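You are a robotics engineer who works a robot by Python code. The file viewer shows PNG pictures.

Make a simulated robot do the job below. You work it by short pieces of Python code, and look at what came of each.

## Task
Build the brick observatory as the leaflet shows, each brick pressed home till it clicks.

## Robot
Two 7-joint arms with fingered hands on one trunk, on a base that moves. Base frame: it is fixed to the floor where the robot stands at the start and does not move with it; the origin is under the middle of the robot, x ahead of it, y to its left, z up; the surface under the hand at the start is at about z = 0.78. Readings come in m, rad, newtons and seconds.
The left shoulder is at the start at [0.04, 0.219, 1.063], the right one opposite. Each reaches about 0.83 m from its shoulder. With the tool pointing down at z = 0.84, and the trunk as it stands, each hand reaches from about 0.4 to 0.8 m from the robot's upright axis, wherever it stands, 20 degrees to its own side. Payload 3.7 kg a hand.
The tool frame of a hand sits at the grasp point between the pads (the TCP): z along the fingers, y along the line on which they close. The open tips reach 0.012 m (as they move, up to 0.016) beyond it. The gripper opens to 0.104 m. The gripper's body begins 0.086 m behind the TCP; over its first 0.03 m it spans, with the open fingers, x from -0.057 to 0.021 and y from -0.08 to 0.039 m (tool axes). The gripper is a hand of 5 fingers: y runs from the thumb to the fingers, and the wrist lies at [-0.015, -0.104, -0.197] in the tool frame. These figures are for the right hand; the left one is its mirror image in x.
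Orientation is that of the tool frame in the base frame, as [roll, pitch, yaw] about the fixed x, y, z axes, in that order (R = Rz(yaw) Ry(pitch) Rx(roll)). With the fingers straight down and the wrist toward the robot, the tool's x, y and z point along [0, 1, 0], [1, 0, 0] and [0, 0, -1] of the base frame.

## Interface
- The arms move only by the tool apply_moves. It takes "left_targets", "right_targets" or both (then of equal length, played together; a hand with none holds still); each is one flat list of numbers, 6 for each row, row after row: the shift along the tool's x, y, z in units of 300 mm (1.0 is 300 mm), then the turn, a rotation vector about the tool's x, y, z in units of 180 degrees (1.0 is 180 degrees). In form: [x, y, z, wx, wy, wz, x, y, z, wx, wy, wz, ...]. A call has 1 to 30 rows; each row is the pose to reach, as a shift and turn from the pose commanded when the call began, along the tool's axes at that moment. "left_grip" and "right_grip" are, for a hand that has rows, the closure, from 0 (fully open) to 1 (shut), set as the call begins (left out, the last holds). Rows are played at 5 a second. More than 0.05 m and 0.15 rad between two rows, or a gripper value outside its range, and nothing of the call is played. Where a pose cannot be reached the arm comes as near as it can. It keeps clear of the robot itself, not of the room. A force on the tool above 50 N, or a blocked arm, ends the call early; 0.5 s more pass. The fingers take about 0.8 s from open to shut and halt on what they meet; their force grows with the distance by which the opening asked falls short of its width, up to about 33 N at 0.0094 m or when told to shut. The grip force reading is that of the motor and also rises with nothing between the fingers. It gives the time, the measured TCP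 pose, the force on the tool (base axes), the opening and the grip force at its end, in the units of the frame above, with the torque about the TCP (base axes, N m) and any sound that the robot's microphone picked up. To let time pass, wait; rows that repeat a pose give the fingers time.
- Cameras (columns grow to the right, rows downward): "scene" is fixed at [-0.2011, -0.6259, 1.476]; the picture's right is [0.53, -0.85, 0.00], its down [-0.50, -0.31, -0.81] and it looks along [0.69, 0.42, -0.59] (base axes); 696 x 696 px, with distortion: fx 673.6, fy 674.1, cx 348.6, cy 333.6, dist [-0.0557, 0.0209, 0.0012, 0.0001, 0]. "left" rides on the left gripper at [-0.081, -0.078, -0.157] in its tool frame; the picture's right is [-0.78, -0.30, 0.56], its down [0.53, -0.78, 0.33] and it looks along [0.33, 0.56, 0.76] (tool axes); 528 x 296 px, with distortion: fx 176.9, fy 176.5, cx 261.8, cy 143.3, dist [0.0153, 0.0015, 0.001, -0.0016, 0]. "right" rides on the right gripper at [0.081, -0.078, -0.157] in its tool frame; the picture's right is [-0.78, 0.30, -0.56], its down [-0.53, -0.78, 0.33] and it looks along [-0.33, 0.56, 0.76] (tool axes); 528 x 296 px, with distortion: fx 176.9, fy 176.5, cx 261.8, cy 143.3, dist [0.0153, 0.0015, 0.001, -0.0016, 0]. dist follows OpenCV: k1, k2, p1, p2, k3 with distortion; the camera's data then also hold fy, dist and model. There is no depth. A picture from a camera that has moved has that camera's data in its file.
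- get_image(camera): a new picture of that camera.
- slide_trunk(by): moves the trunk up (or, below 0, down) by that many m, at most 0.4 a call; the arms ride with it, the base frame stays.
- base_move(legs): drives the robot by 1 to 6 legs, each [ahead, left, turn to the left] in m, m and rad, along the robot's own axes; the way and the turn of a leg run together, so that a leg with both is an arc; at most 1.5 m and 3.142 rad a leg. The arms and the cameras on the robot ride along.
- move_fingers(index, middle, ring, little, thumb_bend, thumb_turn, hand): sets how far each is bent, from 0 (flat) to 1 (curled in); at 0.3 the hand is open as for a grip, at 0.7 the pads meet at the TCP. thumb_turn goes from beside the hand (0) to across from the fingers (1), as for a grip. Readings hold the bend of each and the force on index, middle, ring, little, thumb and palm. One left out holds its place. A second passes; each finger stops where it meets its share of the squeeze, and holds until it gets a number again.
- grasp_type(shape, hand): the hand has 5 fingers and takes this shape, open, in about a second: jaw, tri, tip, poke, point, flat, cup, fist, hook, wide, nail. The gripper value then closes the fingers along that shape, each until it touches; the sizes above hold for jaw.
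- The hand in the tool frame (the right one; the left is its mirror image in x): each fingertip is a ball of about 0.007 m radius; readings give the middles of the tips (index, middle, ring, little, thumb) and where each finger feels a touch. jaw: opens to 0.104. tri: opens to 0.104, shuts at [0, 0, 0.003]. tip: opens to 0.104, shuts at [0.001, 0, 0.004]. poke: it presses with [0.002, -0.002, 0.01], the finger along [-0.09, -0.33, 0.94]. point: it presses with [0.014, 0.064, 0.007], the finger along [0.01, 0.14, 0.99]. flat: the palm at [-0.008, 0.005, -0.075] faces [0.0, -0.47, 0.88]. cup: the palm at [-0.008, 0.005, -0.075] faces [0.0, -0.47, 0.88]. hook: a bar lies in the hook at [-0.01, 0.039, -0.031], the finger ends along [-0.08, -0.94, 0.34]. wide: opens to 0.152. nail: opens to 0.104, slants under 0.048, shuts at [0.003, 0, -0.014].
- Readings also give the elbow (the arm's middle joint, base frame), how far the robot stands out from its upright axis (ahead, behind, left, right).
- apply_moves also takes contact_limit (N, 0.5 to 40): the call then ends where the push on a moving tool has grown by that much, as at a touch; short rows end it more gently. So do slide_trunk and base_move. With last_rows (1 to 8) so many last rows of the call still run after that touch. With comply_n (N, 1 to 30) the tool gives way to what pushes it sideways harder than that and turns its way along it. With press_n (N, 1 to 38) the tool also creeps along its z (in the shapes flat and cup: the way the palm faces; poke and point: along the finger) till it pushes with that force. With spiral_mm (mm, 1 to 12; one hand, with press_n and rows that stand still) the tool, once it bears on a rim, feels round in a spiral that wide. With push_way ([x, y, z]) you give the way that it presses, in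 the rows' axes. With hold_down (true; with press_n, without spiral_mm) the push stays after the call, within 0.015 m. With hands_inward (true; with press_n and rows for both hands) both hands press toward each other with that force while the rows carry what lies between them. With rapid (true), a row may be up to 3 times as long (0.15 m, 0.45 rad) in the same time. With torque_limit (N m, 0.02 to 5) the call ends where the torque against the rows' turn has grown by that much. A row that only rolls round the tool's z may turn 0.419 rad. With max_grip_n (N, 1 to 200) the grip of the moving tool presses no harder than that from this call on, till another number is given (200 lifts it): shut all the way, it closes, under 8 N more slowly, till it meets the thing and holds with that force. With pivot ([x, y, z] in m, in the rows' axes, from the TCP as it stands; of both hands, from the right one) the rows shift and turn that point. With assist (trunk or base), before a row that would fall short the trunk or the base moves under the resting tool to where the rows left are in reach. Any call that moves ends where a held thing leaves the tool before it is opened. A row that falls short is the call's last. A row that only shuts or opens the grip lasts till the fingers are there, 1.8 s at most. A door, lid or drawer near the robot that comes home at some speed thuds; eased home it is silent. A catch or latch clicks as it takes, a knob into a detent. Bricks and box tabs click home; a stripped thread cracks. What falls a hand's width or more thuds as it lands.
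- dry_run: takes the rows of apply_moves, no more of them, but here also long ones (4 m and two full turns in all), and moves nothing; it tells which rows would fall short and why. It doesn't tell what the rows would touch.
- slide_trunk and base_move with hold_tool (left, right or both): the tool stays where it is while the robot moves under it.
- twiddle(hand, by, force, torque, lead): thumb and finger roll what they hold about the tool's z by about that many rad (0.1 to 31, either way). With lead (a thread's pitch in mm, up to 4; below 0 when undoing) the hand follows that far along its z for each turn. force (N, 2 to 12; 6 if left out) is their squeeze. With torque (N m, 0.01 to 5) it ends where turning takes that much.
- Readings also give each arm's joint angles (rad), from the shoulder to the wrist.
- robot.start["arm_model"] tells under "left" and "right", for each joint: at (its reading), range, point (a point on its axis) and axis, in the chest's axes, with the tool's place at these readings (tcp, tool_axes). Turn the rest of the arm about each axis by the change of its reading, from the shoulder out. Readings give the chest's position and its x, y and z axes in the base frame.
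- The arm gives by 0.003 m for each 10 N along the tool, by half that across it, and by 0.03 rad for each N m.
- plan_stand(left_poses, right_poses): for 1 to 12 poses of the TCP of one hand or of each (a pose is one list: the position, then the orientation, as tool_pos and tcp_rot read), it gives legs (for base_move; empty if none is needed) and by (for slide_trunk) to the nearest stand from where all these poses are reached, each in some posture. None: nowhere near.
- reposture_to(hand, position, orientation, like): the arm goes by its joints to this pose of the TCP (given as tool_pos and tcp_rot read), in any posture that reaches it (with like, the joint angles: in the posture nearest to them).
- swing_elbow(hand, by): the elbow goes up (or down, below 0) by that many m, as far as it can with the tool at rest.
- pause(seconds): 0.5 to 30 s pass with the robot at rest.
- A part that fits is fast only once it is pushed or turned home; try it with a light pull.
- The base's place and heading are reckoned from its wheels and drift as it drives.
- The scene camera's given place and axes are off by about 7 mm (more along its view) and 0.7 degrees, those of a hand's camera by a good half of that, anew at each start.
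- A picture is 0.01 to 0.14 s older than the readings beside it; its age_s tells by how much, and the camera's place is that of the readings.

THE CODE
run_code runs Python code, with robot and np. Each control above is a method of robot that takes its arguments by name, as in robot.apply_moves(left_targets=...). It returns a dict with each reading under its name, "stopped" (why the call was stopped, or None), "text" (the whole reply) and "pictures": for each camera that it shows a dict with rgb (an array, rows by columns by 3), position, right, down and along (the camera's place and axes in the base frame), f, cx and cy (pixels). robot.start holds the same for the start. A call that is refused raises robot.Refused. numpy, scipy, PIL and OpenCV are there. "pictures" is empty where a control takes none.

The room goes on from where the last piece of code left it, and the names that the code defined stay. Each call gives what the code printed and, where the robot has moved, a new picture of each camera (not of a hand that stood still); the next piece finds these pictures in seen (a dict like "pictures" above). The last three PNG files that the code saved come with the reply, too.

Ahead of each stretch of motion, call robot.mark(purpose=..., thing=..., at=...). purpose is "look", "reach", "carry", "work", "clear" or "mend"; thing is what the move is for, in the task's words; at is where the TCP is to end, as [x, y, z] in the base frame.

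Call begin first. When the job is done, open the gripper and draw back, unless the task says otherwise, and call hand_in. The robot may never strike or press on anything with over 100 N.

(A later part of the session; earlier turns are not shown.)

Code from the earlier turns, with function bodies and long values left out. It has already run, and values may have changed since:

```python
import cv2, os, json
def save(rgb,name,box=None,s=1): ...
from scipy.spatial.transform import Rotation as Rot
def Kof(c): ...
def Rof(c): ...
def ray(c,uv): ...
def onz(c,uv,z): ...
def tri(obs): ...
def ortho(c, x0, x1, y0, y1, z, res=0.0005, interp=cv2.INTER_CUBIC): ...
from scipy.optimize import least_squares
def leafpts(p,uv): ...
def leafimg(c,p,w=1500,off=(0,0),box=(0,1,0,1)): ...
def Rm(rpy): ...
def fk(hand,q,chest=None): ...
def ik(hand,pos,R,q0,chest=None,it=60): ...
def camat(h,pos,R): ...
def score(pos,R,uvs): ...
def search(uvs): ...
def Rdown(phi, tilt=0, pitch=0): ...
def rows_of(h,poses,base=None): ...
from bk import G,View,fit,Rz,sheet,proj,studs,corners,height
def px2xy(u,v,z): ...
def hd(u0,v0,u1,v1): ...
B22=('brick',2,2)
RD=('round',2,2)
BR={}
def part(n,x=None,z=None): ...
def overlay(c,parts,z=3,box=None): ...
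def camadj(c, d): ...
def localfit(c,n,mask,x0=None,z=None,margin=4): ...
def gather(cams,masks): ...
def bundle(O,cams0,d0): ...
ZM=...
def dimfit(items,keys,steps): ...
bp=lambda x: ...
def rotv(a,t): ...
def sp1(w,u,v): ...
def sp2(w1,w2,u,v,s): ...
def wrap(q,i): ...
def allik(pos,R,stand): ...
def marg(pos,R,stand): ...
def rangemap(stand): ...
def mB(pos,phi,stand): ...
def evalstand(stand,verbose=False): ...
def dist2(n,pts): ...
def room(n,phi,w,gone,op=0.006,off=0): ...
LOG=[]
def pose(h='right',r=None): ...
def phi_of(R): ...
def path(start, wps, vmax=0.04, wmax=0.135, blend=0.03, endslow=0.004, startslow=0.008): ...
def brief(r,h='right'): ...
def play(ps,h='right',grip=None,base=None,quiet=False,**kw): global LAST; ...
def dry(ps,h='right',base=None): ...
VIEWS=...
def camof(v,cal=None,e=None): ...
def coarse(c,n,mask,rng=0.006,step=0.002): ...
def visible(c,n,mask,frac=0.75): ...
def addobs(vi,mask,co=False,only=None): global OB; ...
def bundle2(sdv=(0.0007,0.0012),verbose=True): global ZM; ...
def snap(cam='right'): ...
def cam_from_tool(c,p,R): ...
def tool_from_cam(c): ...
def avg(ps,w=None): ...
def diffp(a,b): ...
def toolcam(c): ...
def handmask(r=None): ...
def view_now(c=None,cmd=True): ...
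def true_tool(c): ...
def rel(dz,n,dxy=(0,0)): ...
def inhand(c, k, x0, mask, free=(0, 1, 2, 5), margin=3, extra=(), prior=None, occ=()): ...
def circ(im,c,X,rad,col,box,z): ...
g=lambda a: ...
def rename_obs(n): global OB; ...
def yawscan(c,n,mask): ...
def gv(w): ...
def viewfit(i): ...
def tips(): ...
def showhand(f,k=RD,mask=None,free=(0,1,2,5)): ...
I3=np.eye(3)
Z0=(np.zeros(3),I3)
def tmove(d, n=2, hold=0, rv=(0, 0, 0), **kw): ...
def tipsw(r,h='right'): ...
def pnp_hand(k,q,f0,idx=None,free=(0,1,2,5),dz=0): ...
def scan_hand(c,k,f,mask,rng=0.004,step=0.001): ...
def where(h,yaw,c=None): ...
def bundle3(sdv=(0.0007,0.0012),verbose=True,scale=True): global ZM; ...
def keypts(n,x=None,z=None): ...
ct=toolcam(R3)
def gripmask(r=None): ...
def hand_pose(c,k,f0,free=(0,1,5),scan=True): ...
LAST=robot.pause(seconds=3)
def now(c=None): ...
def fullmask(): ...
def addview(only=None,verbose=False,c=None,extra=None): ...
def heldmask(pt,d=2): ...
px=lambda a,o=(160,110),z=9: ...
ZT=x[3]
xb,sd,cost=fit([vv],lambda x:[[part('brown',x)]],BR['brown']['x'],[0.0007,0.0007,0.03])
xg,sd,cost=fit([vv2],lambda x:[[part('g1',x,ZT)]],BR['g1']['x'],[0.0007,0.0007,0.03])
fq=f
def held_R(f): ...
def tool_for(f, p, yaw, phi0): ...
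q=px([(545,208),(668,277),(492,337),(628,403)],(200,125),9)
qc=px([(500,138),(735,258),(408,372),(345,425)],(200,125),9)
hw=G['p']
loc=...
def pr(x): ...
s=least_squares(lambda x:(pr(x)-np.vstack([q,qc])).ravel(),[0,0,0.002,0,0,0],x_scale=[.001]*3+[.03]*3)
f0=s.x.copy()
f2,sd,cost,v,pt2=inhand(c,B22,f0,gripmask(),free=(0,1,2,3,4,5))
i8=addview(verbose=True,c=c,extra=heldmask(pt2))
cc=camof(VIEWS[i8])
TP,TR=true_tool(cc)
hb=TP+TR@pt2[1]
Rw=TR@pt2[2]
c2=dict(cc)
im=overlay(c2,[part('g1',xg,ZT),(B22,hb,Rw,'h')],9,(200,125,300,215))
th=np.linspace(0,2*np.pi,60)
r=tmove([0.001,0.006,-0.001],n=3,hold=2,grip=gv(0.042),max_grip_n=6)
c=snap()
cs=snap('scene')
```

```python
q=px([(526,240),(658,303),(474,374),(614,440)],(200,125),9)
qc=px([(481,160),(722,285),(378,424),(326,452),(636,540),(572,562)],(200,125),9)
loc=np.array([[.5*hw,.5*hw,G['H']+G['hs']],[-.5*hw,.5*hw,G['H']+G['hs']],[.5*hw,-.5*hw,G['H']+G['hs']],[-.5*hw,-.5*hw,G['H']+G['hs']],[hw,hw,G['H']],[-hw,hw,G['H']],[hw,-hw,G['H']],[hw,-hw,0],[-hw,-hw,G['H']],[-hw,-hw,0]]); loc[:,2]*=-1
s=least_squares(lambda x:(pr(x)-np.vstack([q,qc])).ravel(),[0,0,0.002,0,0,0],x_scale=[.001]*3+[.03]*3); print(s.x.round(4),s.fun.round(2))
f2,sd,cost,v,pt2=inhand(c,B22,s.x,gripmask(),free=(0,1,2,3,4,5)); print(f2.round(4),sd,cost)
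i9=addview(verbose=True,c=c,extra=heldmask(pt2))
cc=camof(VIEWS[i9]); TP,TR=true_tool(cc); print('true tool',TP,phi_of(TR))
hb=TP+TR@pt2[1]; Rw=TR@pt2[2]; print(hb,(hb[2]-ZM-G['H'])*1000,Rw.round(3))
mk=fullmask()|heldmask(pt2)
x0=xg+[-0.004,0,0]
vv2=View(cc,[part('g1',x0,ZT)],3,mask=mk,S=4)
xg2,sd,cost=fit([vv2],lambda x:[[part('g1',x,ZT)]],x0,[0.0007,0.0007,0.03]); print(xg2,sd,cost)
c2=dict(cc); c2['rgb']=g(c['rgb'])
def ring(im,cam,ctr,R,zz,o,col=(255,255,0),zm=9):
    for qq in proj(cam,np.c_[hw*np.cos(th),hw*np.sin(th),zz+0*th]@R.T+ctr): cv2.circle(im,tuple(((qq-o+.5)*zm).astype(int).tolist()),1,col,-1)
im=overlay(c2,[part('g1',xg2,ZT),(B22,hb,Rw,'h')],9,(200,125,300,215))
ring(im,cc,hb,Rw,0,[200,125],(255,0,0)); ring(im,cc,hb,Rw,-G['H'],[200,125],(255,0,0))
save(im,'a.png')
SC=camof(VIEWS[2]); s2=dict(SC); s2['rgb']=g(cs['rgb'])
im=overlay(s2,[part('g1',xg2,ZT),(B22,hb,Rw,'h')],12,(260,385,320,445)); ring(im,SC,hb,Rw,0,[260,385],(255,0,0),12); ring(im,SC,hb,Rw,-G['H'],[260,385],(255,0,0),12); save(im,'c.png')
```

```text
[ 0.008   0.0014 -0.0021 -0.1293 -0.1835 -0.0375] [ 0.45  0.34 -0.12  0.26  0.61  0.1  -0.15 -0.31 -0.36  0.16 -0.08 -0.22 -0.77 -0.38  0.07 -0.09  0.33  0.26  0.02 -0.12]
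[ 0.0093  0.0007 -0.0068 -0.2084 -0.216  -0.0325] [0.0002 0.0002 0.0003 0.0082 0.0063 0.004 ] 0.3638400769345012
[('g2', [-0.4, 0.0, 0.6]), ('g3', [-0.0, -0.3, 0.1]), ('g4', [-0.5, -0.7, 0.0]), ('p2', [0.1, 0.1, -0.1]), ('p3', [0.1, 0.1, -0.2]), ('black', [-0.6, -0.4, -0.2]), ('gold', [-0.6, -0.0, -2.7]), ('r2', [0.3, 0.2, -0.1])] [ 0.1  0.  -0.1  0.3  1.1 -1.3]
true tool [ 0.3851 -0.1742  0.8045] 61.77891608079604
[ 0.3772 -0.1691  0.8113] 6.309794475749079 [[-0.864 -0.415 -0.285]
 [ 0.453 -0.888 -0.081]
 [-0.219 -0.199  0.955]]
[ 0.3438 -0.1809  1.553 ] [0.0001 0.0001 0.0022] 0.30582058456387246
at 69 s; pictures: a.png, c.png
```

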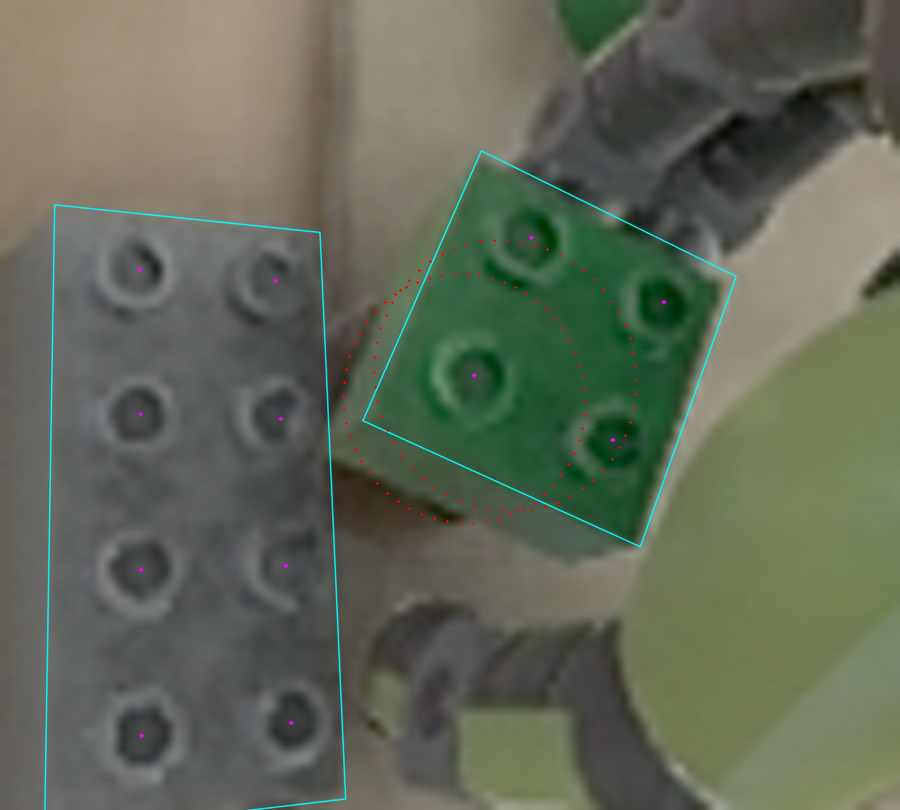

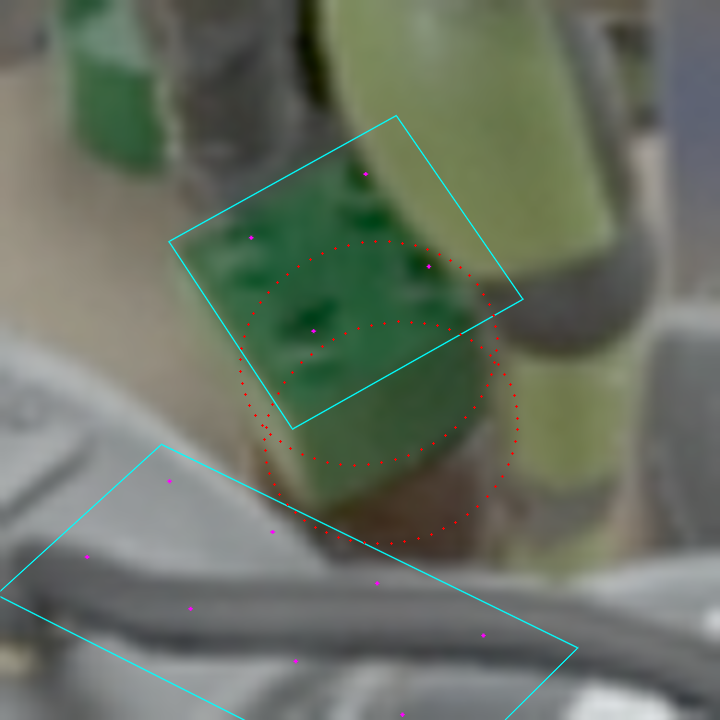

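```python
for L in LOG:
    if 'right_fingertips' not in L: continue
    t=np.array(L['right_fingertips'])*1000
    tc=L.get('right_touch')
    print(L['time'],L['right_shape'],'z',round(L['right_tool_pos'][2],4),'w',L['right_grip_width'],'gf',L['right_grip_force'],'b',[L['right_bend'][i] for i in (0,1,4,5)],'ff',[L['right_finger forces'][i] for i in (0,1,4)],'I',t[0].round(1),'M',t[1].round(1),'T',t[4].round(1),'F',L['right_wrist_force'], 'touch',None if not tc else [None if tc[i] is None else (np.array(tc[i])*1000).round(1).tolist() for i in (0,1,4)])
```

```text
4.0 tri z 1.1024 w 0.1023 gf 0.1 b [0.31, 0.3, 0.3, 0.97] ff [0.0, 0.0, 0.1] I [ 7.9 57.6  3.3] M [-9.2 58.5  3.8] T [  0.3 -59.9   1.1] F [0.3, -0.1, 0.5] touch None
14.0 tri z 0.8292 w 0.043 gf 0.2 b [0.53, 0.54, 0.54, 1.0] ff [0.0, 0.0, 0.0] I [ 8.9 29.2  4.3] M [-9.3 28.2  3.8] T [ -0.4 -29.6   3.1] F [0.6, -0.2, -0.1] touch None
15.8 tri z 0.7983 w 0.0431 gf 0.2 b [0.53, 0.54, 0.54, 1.0] ff [0.1, 0.0, 0.0] I [ 8.9 29.2  4.3] M [-9.3 28.2  3.8] T [ -0.4 -29.6   3.1] F [-0.8, 0.8, 6.0] touch None
16.5 tri z 0.7984 w 0.0293 gf 0.1 b [0.59, 0.59, 0.58, 1.0] ff [0.1, 0.0, 0.1] I [ 9.4 20.8  4.1] M [-7.6 21.   4.4] T [ -0.9 -22.6   3.3] F [0.4, -0.2, 8.4] touch None
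18.1 tri z 0.8055 w 0.0049 gf 0.0 b [0.72, 0.71, 0.68, 1.0] ff [0.0, 0.0, 0.0] I [7.1 0.9 0.7] M [-9.2  6.3  1.9] T [-3.3 -2.2 -1.1] F [0.5, -0.5, 0.7] touch None
20.2 tri z 0.8297 w 0.0407 gf 0.0 b [0.54, 0.54, 0.55, 1.0] ff [0.1, 0.0, 0.0] I [ 9.1 26.1  4.4] M [-8.6 27.9  3.8] T [  0.1 -28.2   2.8] F [-0.2, -0.2, 0.4] touch None
21.7 tri z 0.8043 w 0.0409 gf 0.1 b [0.54, 0.55, 0.55, 1.0] ff [0.0, 0.1, 0.0] I [ 9.1 26.1  4.4] M [-8.8 27.4  2.7] T [  0.1 -28.2   2.8] F [0.2, 0.8, 3.1] touch None
23.7 tri z 0.804 w 0.025 gf 1.9 b [0.6, 0.62, 0.61, 1.0] ff [0.0, 0.0, 0.1] I [ 9.  20.3  4.4] M [-9.4 18.   2.8] T [  0.2 -17.8   2.8] F [0.5, 1.3, 3.8] touch None
24.8 tri z 0.8022 w 0.0219 gf 4.7 b [0.6, 0.64, 0.62, 1.0] ff [0.1, 0.1, 0.0] I [ 9.  20.3  4.4] M [-8.6 16.6  2.9] T [  0.1 -16.2   3.4] F [0.5, 0.0, 2.5] touch None
28.8 tri z 0.8022 w 0.0472 gf 0.0 b [0.51, 0.51, 0.52, 1.0] ff [0.1, 0.0, 0.1] I [ 8.6 30.7  4.6] M [-9.  32.   4.2] T [ -0.7 -32.9   3.6] F [0.3, 0.2, 0.1] touch None
29.9 tri z 0.7991 w 0.0473 gf 0.1 b [0.51, 0.51, 0.52, 1.0] ff [0.0, 0.1, 0.1] I [ 8.6 30.7  4.6] M [-9.  32.   4.2] T [  0.9 -32.1   3.4] F [-0.4, 0.4, 4.6] touch None
31.6 tri z 0.7994 w 0.0257 gf 1.3 b [0.6, 0.6, 0.61, 1.0] ff [0.0, 0.0, 0.0] I [ 9.2 21.2  3.4] M [-8.6 19.1  4.2] T [  0.6 -20.2   2.8] F [0.2, 1.9, 3.1] touch None
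32.8 tri z 0.8055 w 0.0269 gf 1.4 b [0.6, 0.6, 0.59, 1.0] ff [0.0, 0.0, 0.0] I [ 8.5 20.5  3.2] M [-8.6 19.1  4.2] T [  0.2 -20.8   2.1] F [0.7, 0.5, 4.9] touch None
35.4 tri z 0.8016 w 0.0355 gf 0.1 b [0.55, 0.55, 0.56, 1.0] ff [0.0, 0.0, 0.0] I [ 9.4 25.6  3.7] M [-9.  26.5  3.8] T [ -0.4 -27.5   3.5] F [-0.6, 0.6, -0.3] touch None
36.7 tri z 0.8025 w 0.0134 gf 6.2 b [0.61, 0.67, 0.65, 1.0] ff [0.0, 0.0, 0.0] I [ 8.3 17.6  4.8] M [-9.3 10.9  2.7] T [ -0.6 -15.6   3.7] F [0.7, 0.8, 3.0] touch None
41.7 tri z 0.8325 w 0.0395 gf 0.1 b [0.54, 0.54, 0.54, 1.0] ff [0.0, 0.0, 0.1] I [ 9.4 28.8  3.6] M [-7.9 27.8  4.5] T [  0.1 -29.    3.7] F [-0.5, 0.4, -0.3] touch None
43.1 tri z 0.8276 w 0.0395 gf 0.0 b [0.54, 0.54, 0.54, 1.0] ff [0.1, 0.1, 0.0] I [ 9.4 28.8  3.6] M [-7.9 27.8  4.5] T [  0.1 -29.    3.7] F [0.3, 0.8, 0.6] touch None
44.3 tri z 0.8056 w 0.0395 gf 0.1 b [0.54, 0.54, 0.54, 1.0] ff [0.0, 0.1, 0.0] I [ 9.4 28.8  3.6] M [-7.9 27.8  4.5] T [  0.1 -29.    3.7] F [0.0, 0.3, 0.2] touch None
45.4 tri z 0.8073 w 0.0156 gf 3.8 b [0.61, 0.62, 0.62, 1.0] ff [0.1, 0.1, 0.0] I [ 9.7 17.   4.8] M [-7.8 15.5  4.7] T [ -0.7 -22.3   3.2] F [2.2, -1.3, 7.2] touch None
47.6 tri z 0.8256 w 0.0155 gf 6.4 b [0.63, 0.63, 0.63, 1.0] ff [3.9, 4.5, 8.5] I [ 8.7 16.   4.6] M [-9.  15.7  6.2] T [ -0.6 -19.8   5.2] F [-0.3, 0.5, -0.6] touch [[8.9, 14.1, 3.8], [-7.6, 13.9, 6.9], [-0.2, -17.5, 4.3]]
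54.2 tri z 0.8531 w 0.0156 gf 6.5 b [0.63, 0.63, 0.63, 1.0] ff [4.0, 4.7, 8.8] I [ 8.7 16.   4.6] M [-9.  15.7  6.2] T [ -0.3 -21.    3.8] F [0.0, 0.0, -1.0] touch [[9.0, 14.0, 4.4], [-6.7, 13.7, 7.1], [1.1, -18.5, 3.5]]
57.3 tri z 0.8097 w 0.0147 gf 6.1 b [0.63, 0.64, 0.63, 1.0] ff [0.0, 0.0, 0.0] I [ 9.  16.6  4.5] M [-8.2 14.8  4.2] T [ -0.2 -20.4   3.7] F [-1.1, 0.7, 0.7] touch None
59.3 tri z 0.8526 w 0.0158 gf 5.9 b [0.62, 0.63, 0.63, 1.0] ff [3.9, 3.6, 7.6] I [ 9.  16.6  4.5] M [-9.  15.9  4. ] T [ -0.4 -20.1   3.9] F [0.1, 1.3, 0.1] touch [[9.2, 13.8, 3.8], [-8.9, 14.4, 5.3], [0.8, -17.5, 4.2]]
60.6 tri z 0.8303 w 0.0158 gf 5.4 b [0.62, 0.63, 0.63, 1.0] ff [3.9, 3.7, 7.7] I [ 9.  16.6  4.5] M [-9.  15.9  4. ] T [ -0.4 -20.1   3.9] F [0.1, -0.2, 1.0] touch [[9.6, 13.9, 4.2], [-7.9, 14.3, 4.8], [-0.3, -17.6, 4.0]]
62.3 tri z 0.8212 w 0.016 gf 6.4 b [0.62, 0.62, 0.63, 1.0] ff [3.2, 3.4, 6.6] I [ 9.  16.6  4.5] M [-8.8 17.1  4.5] T [ -0.4 -20.1   3.9] F [1.3, 0.7, 4.6] touch [[8.7, 14.2, 4.3], [-7.5, 14.5, 7.2], [0.1, -17.5, 3.9]]
67.4 tri z 0.8065 w 0.0126 gf 26.5 b [0.59, 0.72, 0.65, 1.0] ff [17.6, 11.5, 20.4] I [11.1 19.3  5.8] M [-10.7   5.4  -0.4] T [ -0.3 -11.5   2.6] F [3.2, -1.0, 6.3] touch [[10.5, 18.7, 4.6], [-7.7, 2.7, 3.9], [0.4, -10.2, 2.0]]
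68.9 tri z 0.8036 w 0.0431 gf 0.1 b [0.53, 0.54, 0.54, 1.0] ff [0.0, 0.1, 0.0] I [ 8.2 28.6  4.2] M [-8.8 27.9  3.9] T [  0.2 -29.5   1.5] F [-0.4, 0.3, 0.3] touch None
at 69 s; pictures: none, as the robot has not moved
```

```python
BR['g1']['x']=xg2
ims=[snap()['rgb'].astype(float) for _ in range(8)]; m=np.mean(ims,0)
im=np.clip(255*(m/120)**0.7,0,255).astype(np.uint8); save(im,'b.png',(225,135,290,200),14)
ims=[snap('scene')['rgb'].astype(float) for _ in range(8)]; ms=np.mean(ims,0)
im=np.clip(255*(ms/140)**0.7,0,255).astype(np.uint8); save(im,'c.png',(265,390,315,440),18)
```

```text
at 69 s; pictures: b.png, c.png
```

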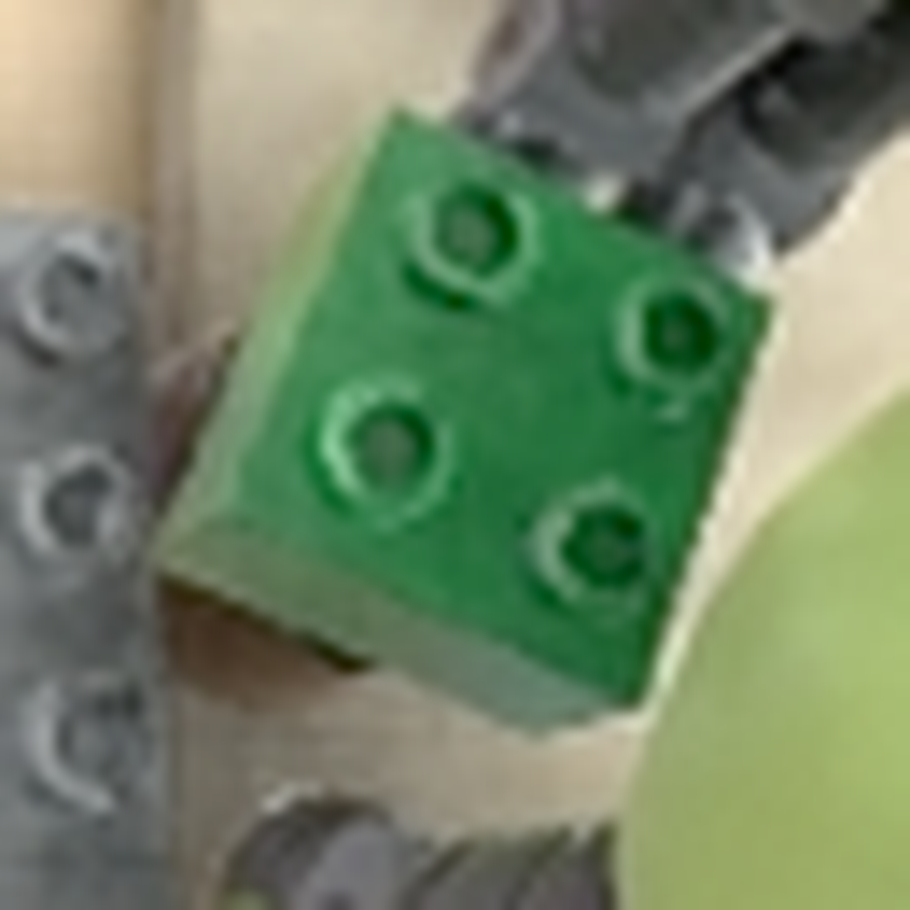

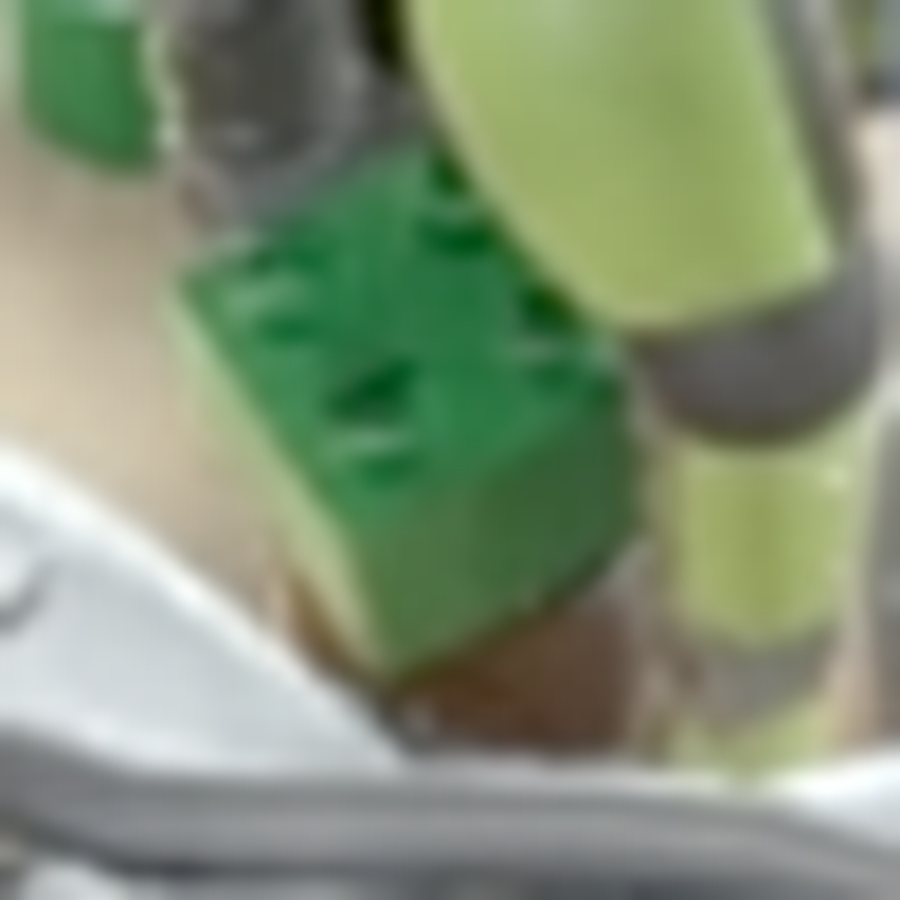

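```python
Hh=G['H']
L=dict(A=[hw,hw,-Hh],B=[-hw,hw,-Hh],C=[hw,-hw,-Hh],D=[-hw,-hw,-Hh],A0=[hw,hw,0],C0=[hw,-hw,0],D0=[-hw,-hw,0])
oh=dict(A=(395,105),B=(775,298),C=(232,510),D=(645,706),C0=(158,568),D0=(538,735),A0=(318,180))
os_=dict(A=(178,275),C=(358,540),B=(425,145),C0=(388,680),D0=(640,530))
def W(x,k): return (np.array([L[n] for n in k])*[.99,.99,1]@Rot.from_rotvec(x[3:6]).as_matrix().T+x[:3])@TR.T+TP
def rs(x): return np.r_[(proj(cc,W(x,oh))-px(list(oh.values()),(225,135),14)).ravel(),(proj(SC,W(x,os_))-px(list(os_.values()),(265,390),18)).ravel()*0.8]
s=least_squares(rs,s.x,x_scale=[.001]*3+[.03]*3); print(s.x.round(4),s.fun.round(1))
fg=s.x.copy(); hb=TP+TR@fg[:3]; print('green bottom',hb,(hb[2]-ZM-Hh)*1000)
rim=onz(cc,px([(235,345),(165,385),(170,660),(260,705),(340,675)],(225,135),14),ZM)[:,:2]
sb=least_squares(lambda x:np.linalg.norm(rim-x,axis=1)-0.0157,[0.377,-0.172],x_scale=0.001); print(sb.x,sb.fun*1000, TR.T@(np.r_[sb.x,ZM+Hh]-TP))
s2=dict(SC); s2['rgb']=np.clip(255*(ms/140)**0.7,0,255).astype(np.uint8)
im=overlay(s2,[],18,(265,390,315,440))
for zz in (0,Hh): ring(im,SC,np.r_[sb.x,ZM],I3,zz,[265,390],(255,0,0),18)
for qq in proj(SC,W(fg,L)): cv2.circle(im,tuple(((qq-[265,390]+.5)*18).astype(int).tolist()),4,(255,0,255),-1)
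save(im,'c.png')
```

```text
[ 0.0107 -0.0005 -0.0058 -0.1274 -0.14   -0.0554] [-0.2 -0.3 -0.3 -0.4 -0.2  0.4  0.2 -0.1 -0.8 -0.6 -0.5 -0.4 -1.2 -0.2 -0.6  0.2 -0.3 -0.1  3.4 -1.8 -0.4  0.   3.4 -1.3]
green bottom [ 0.3754 -0.1696  0.8103] 5.321919962434578
[ 0.3779 -0.1693] [-0.9497 -0.9723  0.4584 -0.0087 -2.0275] [ 0.0086  0.0009 -0.0005]
at 69 s; pictures: c.png
```

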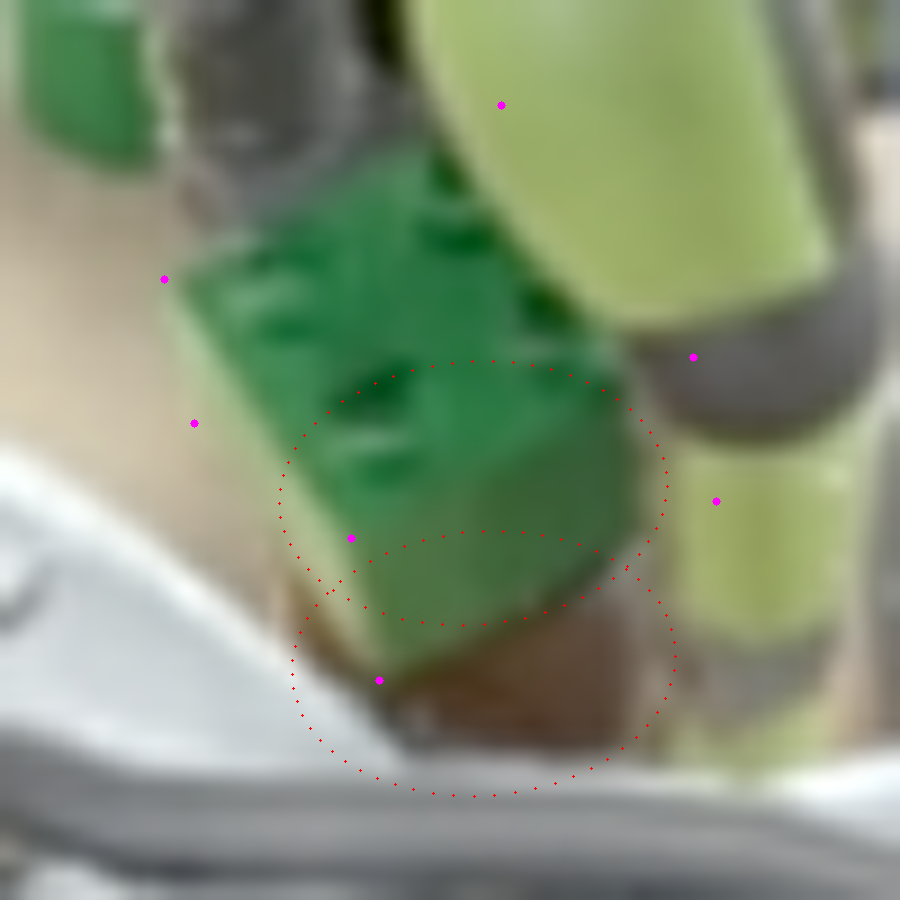

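```python
Rg=Rot.from_rotvec([-0.13,-0.15,-0.045]).as_matrix()
pg_=fg[:3]-Rg@np.array([0,-0.002,0.0187])
print(pg_)
robot.mark(purpose='mend',thing='green square brick, lying askew on the brown round brick',at=(TP+TR@pg_).tolist())
ps=[(np.array([0.001,0,-0.009]),Rot.from_rotvec(np.array([-0.13,-0.15,-0.045])*0.25).as_matrix()),(np.array([0.006,-0.0003,-0.020]),Rot.from_rotvec(np.array([-0.13,-0.15,-0.045])*0.7).as_matrix()),(pg_,Rg)]
r=play(ps+[ps[-1]],base=Z0)
def avgsnap(cam='right',n=6):
    c=snap(cam); c['rgb']=np.clip(np.mean([c['rgb']]+[snap(cam)['rgb'] for _ in range(n-1)],0)+.5,0,255).astype(np.uint8); return c
def gg(im,w=140): return np.clip(255*(im/w)**0.7,0,255).astype(np.uint8)
c=avgsnap(); save(gg(c['rgb']),'b.png',(215,135,295,215),12)
cs=avgsnap('scene'); save(gg(cs['rgb']),'c.png',(260,385,320,445),15)
```

```text
[ 0.0135 -0.001  -0.0244]
t=70.7 stop=None pos=[ 0.3731 -0.1675  0.8269] phi=64.88 tilt=[-7.1  -8.82] F=[-0.2, -0.4, 0.6] T=[-0.01, 0.01, 0.01] w=0.0431 gf=0.1 ff=[0.0, 0.0, 0.1, 0.0, 0.1, 0.0] q=[1.696, 1.848, -1.897, 2.327, 1.787, -0.733, -0.773] el=[0.0549, -0.4238, 1.0504]
    right joints allow a turn about the tool's z of : [0.524, -3.491]
at 71 s; pictures: scene, right, b.png, c.png
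```

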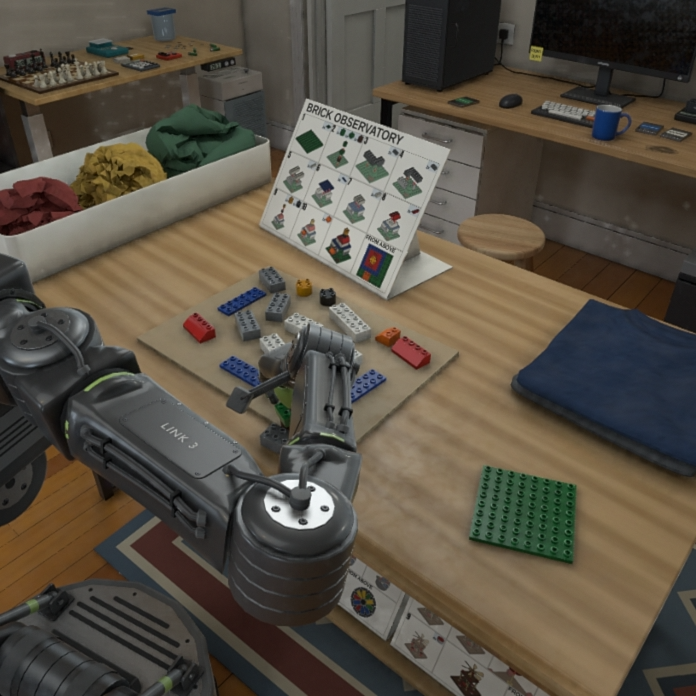

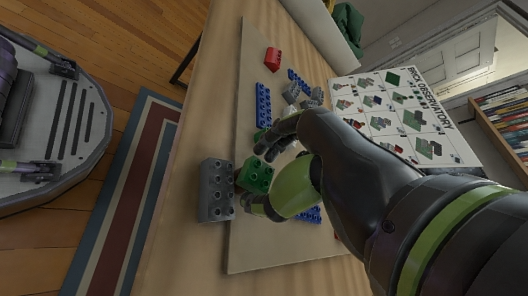

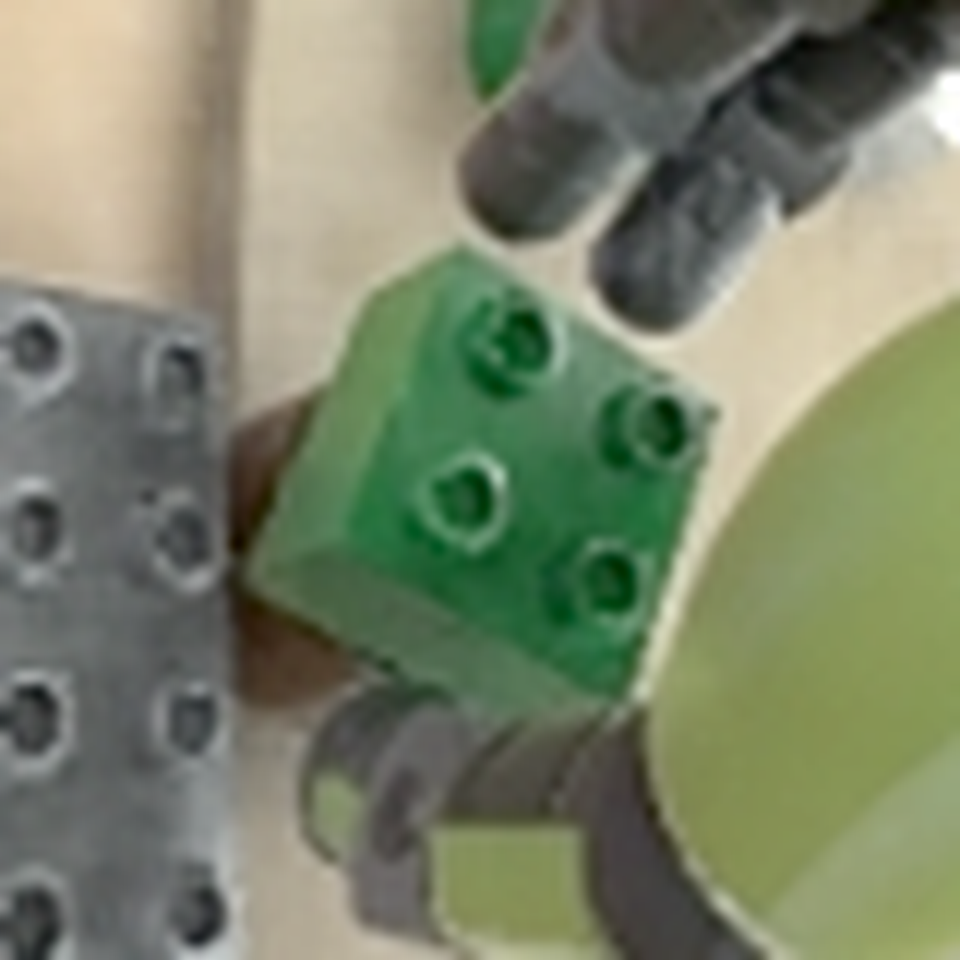

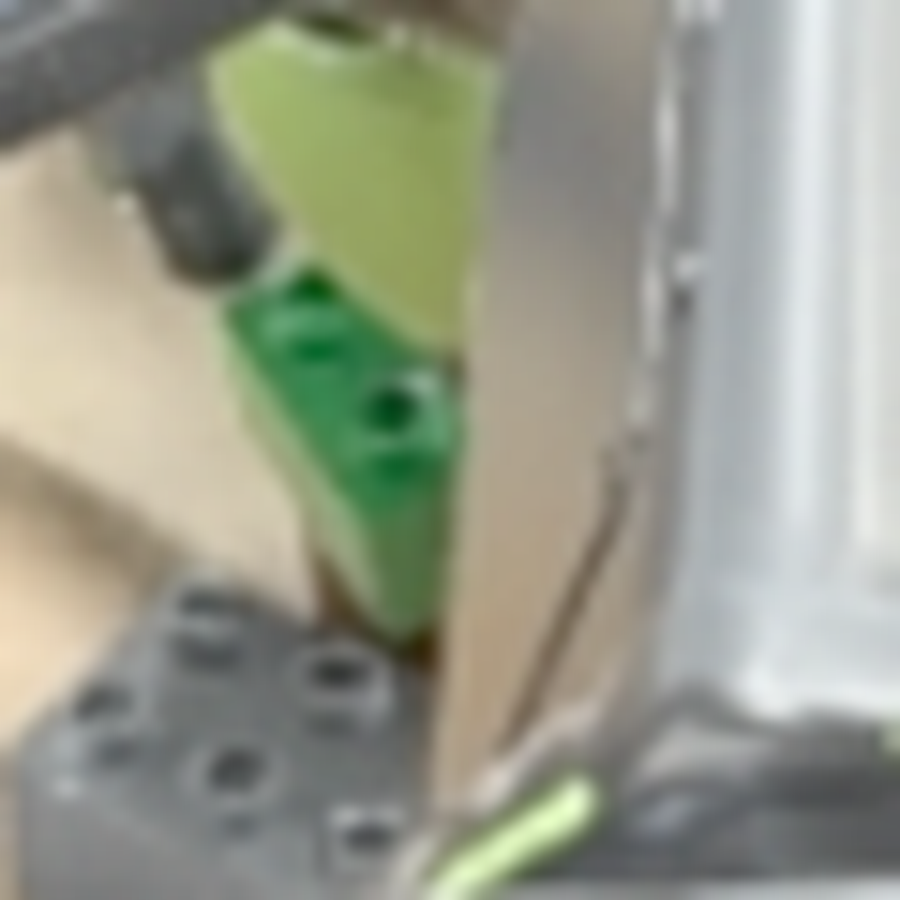

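```python
oh2=dict(A=(462,250),B=(716,412),C=(350,540),D=(630,695),C0=(243,580),A0=(365,300))
TP0,TR0,cc0=TP,TR,cc
f2,sd,cost,v,pt2=inhand(c,B22,np.array([0,-0.002,0.0187,0,0,0]),gripmask(),free=(0,1,5)); print(f2.round(4),sd,cost)
i10=addview(verbose=True,c=c,extra=heldmask(pt2)); cc=camof(VIEWS[i10]); TP1,TR1=true_tool(cc)
def rs2(x): return np.r_[(proj(cc0,W(x,oh))-px(list(oh.values()),(225,135),14)).ravel(),(proj(cc,W(x,oh2))-px(list(oh2.values()),(215,135),12)).ravel(),(proj(SC,W(x,['A','C','C0']))-px([os_[k] for k in ['A','C','C0']],(265,390),18)).ravel()]
s=least_squares(rs2,s.x,x_scale=[.001]*3+[.03]*3); print(s.x.round(4),s.fun.round(1))
hb=TP+TR@s.x[:3]; Rw=TR@Rot.from_rotvec(s.x[3:]).as_matrix()
print('in tool now',(TR1.T@(hb-TP1)).round(4),Rot.from_matrix(TR1.T@Rw).as_rotvec().round(3), (hb[2]-ZM-Hh)*1000)
TP,TR=TP1,TR1
```

```text
[-0.001  -0.0016  0.0187  0.      0.      0.0229] [0.0001 0.0001 0.0044] 0.41530001140976214
[('g2', [-0.5, -0.4, 0.4]), ('g4', [0.9, 0.5, 1.6]), ('p2', [0.2, 0.2, -0.2]), ('p3', [-0.2, -0.0, -0.5]), ('r2', [0.2, 0.1, -0.0])] [-0.2  0.1 -0.2 -0.  -0.1  0. ]
[ 0.0092  0.0004 -0.0043 -0.1131 -0.16   -0.034 ] [ 0.4 -0.   0.1  0.   0.2 -0.2  0.3 -0.4 -0.1 -0.8 -0.  -0.2 -0.3  0.4  0.  -0.5  0.2 -0.2 -0.5  0.3  0.   1.1  0.1  0.4 -0.2  0.1 -0.2  0.4 -0.2
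 -0.1  0.   0.1]
in tool now [-0.0016 -0.0015  0.0191] [ 0.016 -0.009  0.008] 3.766477806493522
at 71 s; pictures: none, as the robot has not moved
```

```python
r=tmove([-0.0013,0,0],n=1,hold=3,grip=1.0,max_grip_n=6)
P0=TP+TR@[-0.0013,0,0]
Rn=Rdown(62); Pn=np.array([0.378,-0.1693,0.8237])+Rn@[-0.023,0.002,-0.02]
ps=path((P0,TR),[(P0+[0,0,0.014],TR),(Pn,Rn)],blend=0.012,startslow=0.005)
robot.mark(purpose='mend',thing='green square brick, lifted to be set on the brown brick anew',at=Pn.tolist())
r=play(ps+[ps[-1]],base=(P0,TR))
c=avgsnap(); save(gg(c['rgb']),'b.png',(195,135,295,215),10)
```

```text
t=71.9 stop=None pos=[ 0.3736 -0.1681  0.8306] phi=64.98 tilt=[-7.26 -8.94] F=[-0.2, 1.7, 6.4] T=[0.09, -0.09, -0.01] w=0.0164 gf=0.8 ff=[0.0, 0.0, 0.1, 0.0, 0.1, 0.0] q=[1.698, 1.848, -1.892, 2.325, 1.792, -0.737, -0.773] el=[0.0562, -0.4267, 1.052]
    left_mean force : [-0.32, -0.34, -0.01]
    right_mean force : [-0.04, 0.25, 1.9]
    right joints allow a turn about the tool's z of : [0.524, -3.316]
t=73.4 stop=None pos=[ 0.4003 -0.1789  0.844 ] phi=62.18 tilt=[ 0.03 -0.23] F=[0.2, 0.7, -0.4] T=[0.0, 0.0, 0.04] w=0.0171 gf=6.6 ff=[4.4, 3.1, 0.0, 0.0, 7.5, 0.0] q=[1.712, 1.67, -1.789, 2.164, 1.864, -0.955, -0.611] el=[0.1094, -0.4246, 1.0616]
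    right_touch : [[0.0087, 0.0131, 0.0052], [-0.009, 0.0149, 0.0062], None, None, [0.0003, -0.0177, 0.0027]]
    right joints allow a turn about the tool's z of : [0.873, -2.967]
at 73 s; pictures: scene, right, b.png
```

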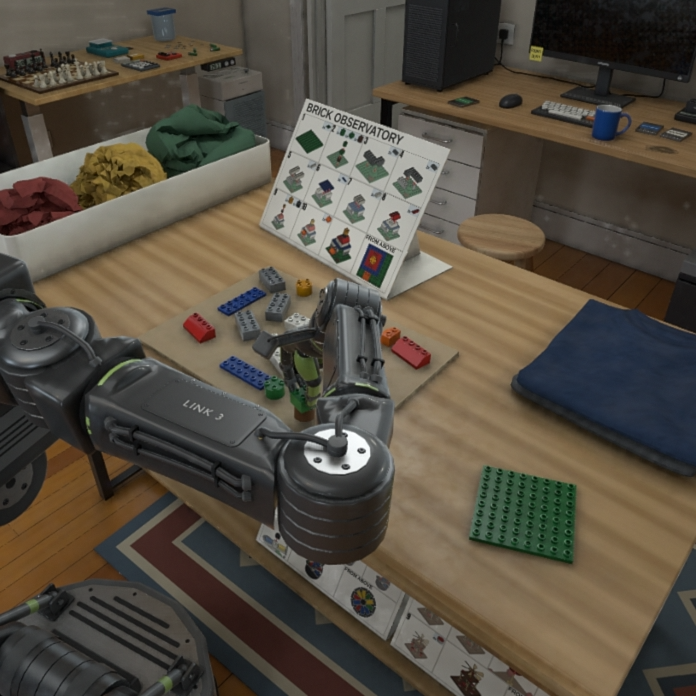

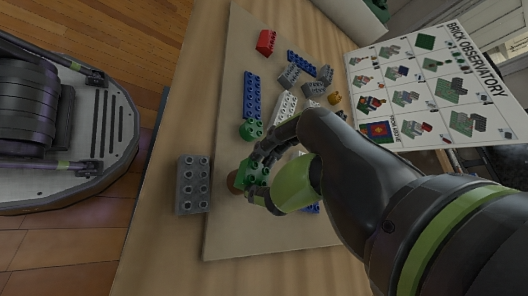

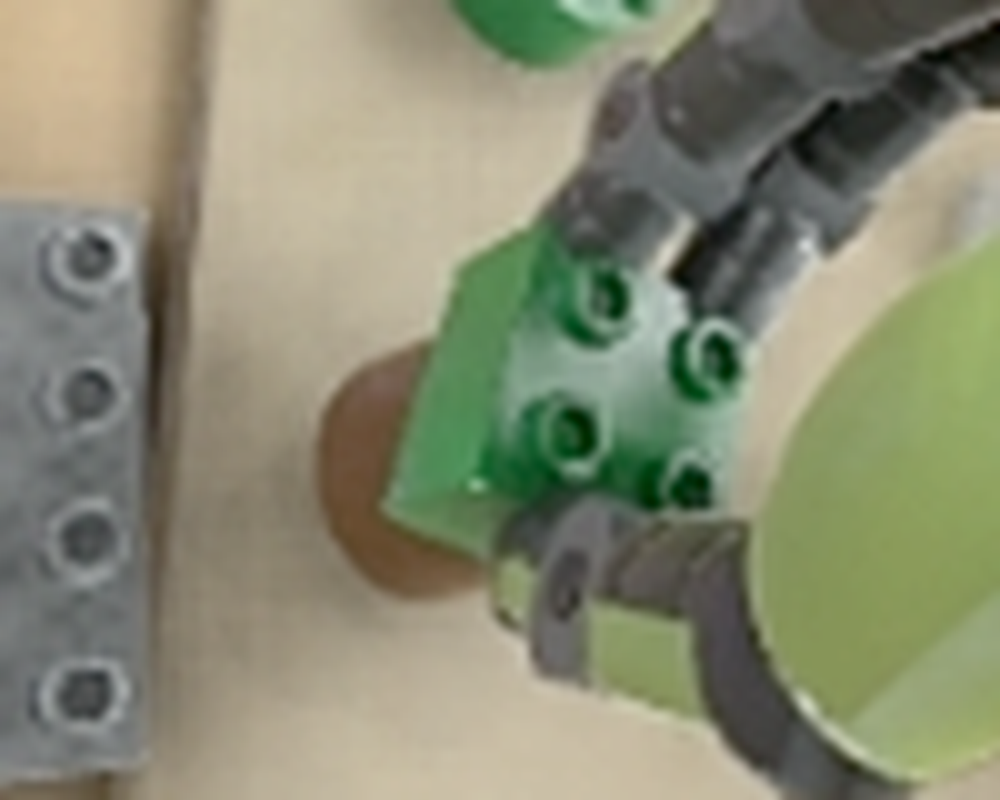

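```python
print([l for l in LAST['text'].split('\n') if 'heard' in l], LOG[-2].get('heard'))
f,sd,cost,v,pt=hand_pose(c,B22,fq); print('held',f.round(4),sd,cost)
f2,sd,cost,v,pt2=inhand(c,B22,f,gripmask(),free=(0,1,3,4,5)); print(f2.round(4),sd,cost)
cT=toolcam(c); cT['rgb']=gg(c['rgb'])
im=overlay(cT,[pt2],10,(195,135,295,215))
ring(im,cT,pt2[1],pt2[2],0,[195,135],(255,0,0),10); ring(im,cT,pt2[1],pt2[2],-Hh,[195,135],(255,255,0),10)
for qq in proj(cT,corners(B22)@pt2[2].T+pt2[1]): cv2.circle(im,tuple(((qq-[195,135]+.5)*10).astype(int).tolist()),3,(255,0,0),-1)
save(im,'a.png')
cs=avgsnap('scene',10); save(gg(cs['rgb']),'c.png',(275,380,325,430),18)
```

```text
[] None
held [ 0.0003 -0.0046  0.0187  0.      0.     -0.055 ] [0.0001 0.0001 0.0067] 0.671492036421734
[ 0.0018 -0.0055  0.0187  0.0807  0.04   -0.0827] [0.0002 0.0001 0.007  0.0076 0.005 ] 0.6542464375159791
at 73 s; pictures: a.png, c.png
```

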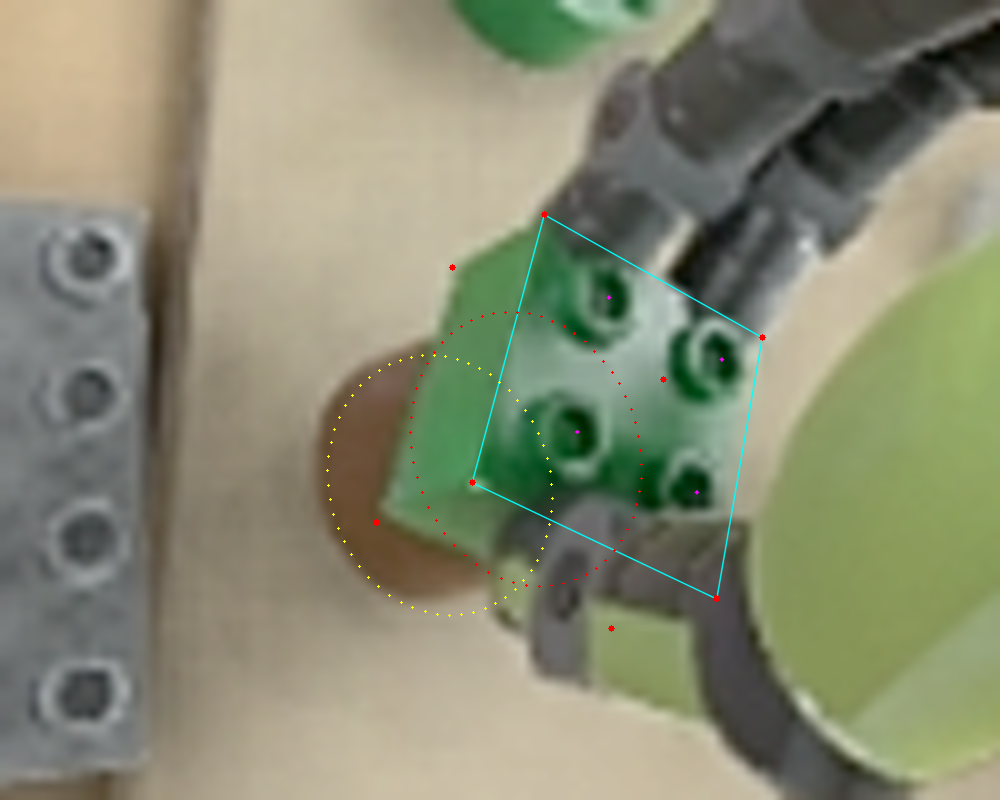

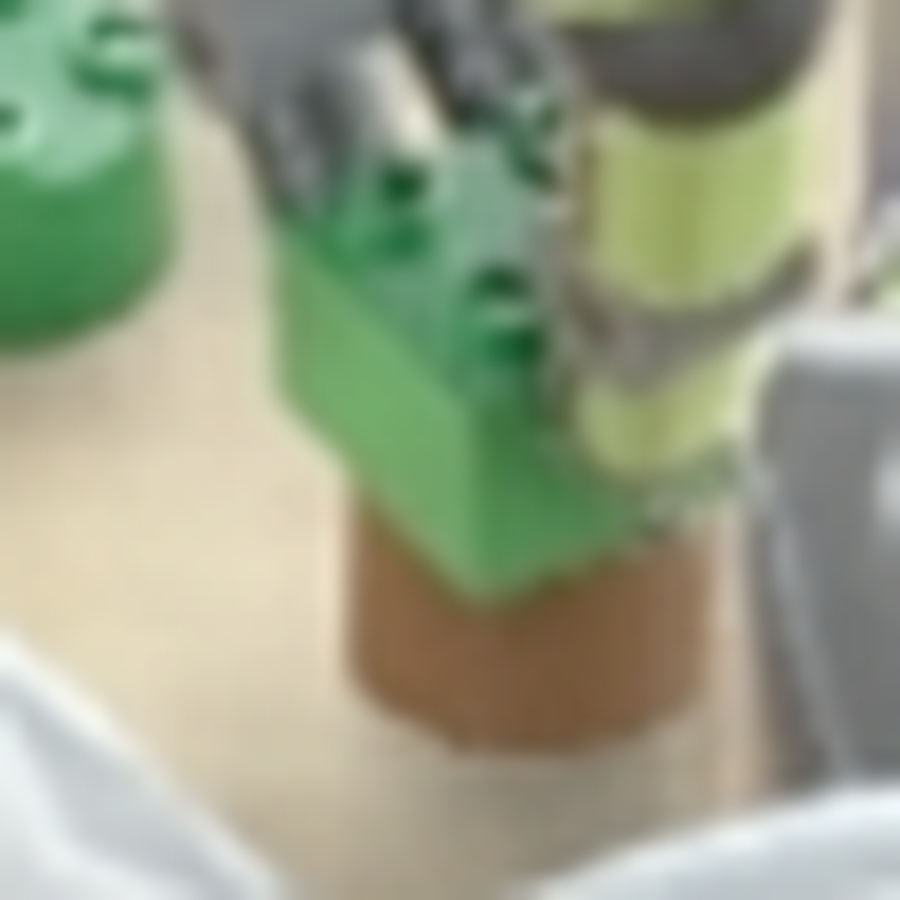

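```python
i11=addview(verbose=True,c=c,extra=heldmask(pt,12)); cc=camof(VIEWS[i11]); TP,TR=true_tool(cc)
def hpart(k,f,dz=0):
    R=held_R(f); return (k,TP+TR@(np.array(f[:3])+R@[0,0,dz]),TR@R,'h')
SCc=dict(SC); SCc['rgb']=cs['rgb']; SCc['sig']=0.7
mS=np.zeros((696,696),np.uint8); cv2.fillPoly(mS,[np.round(px([(180,0),(270,215),(340,215),(350,120),(520,120),(545,420),(640,500),(900,500),(900,0)],(275,380),18)).astype(np.int32)],1)
mS[380:430,316:340]=1
def mk_parts(x): return [hpart(B22,x[:6]),(lambda p:(RD,p[1],p[2],'b'))(hpart(RD,x[:6],-Hh-x[6]))]
x=np.array([0,-0.003,0.018,0,0,-0.05,0.0])
for rep in range(3):
    P=mk_parts(x); v1=View(cc,P,3,mask=gripmask(),S=4); v2=View(SCc,P,3,mask=mS,S=4)
    x,sd,cost=fit([v1,v2],lambda x:[mk_parts(x)]*2,x,[.0006,.0006,.0006,.02,.02,.02,.0006]); print(x.round(4),sd.round(4),cost)
P=mk_parts(x)
def show(cam,P,box,zm,name,w=140):
    c2=dict(cam); c2['rgb']=gg(cam['rgb'],w); im=overlay(c2,[p for p in P if p[0]!=RD],zm,box)
    for p in P:
        if p[0]==RD:
            for zz in (0,Hh): ring(im,cam,p[1],p[2],zz,list(box[:2]),(255,255,0),zm)
            for qq in proj(cam,(studs(RD)+[0,0,G['hs']])@p[2].T+p[1]): cv2.circle(im,tuple(((qq-box[:2]+.5)*zm).astype(int).tolist()),2,(255,0,255),-1)
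        else:
            for qq in proj(cam,corners(p[0])@p[2].T+p[1]): cv2.circle(im,tuple(((qq-box[:2]+.5)*zm).astype(int).tolist()),3,(255,0,0),-1)
    save(im,name)
show(cc,P,(215,145,285,205),12,'a.png'); show(SCc,P,(280,380,325,430),16,'c.png')
```

```text
[('g2', [-0.1, -0.1, 0.6]), ('g3', [0.1, -0.3, -0.5]), ('g4', [-0.4, 0.1, 0.3]), ('p2', [0.0, 0.1, -0.2]), ('p3', [-0.0, 0.1, -0.3]), ('ground', [0.2, 0.2, -1.5]), ('gold', [-0.2, -0.4, -0.3]), ('r2', [-0.0, -0.1, 0.1])] [-0.3  0.4 -0.6  0.8  0.6 -0.6]
[ 0.0016 -0.0044  0.0197  0.0547  0.0716 -0.0878  0.0047] [0.0001 0.0001 0.0002 0.0041 0.0037 0.004  0.0003] 0.3241789623619631
[ 0.0017 -0.0046  0.0194  0.0545  0.0492 -0.0833  0.0044] [0.0001 0.0001 0.0002 0.0042 0.0039 0.0041 0.0002] 0.36897300877748795
[ 0.0017 -0.0049  0.0192  0.0639  0.0463 -0.0806  0.0042] [0.0001 0.0001 0.0002 0.004  0.0036 0.0041 0.0002] 0.37149398794034605
at 73 s; pictures: a.png, c.png
```

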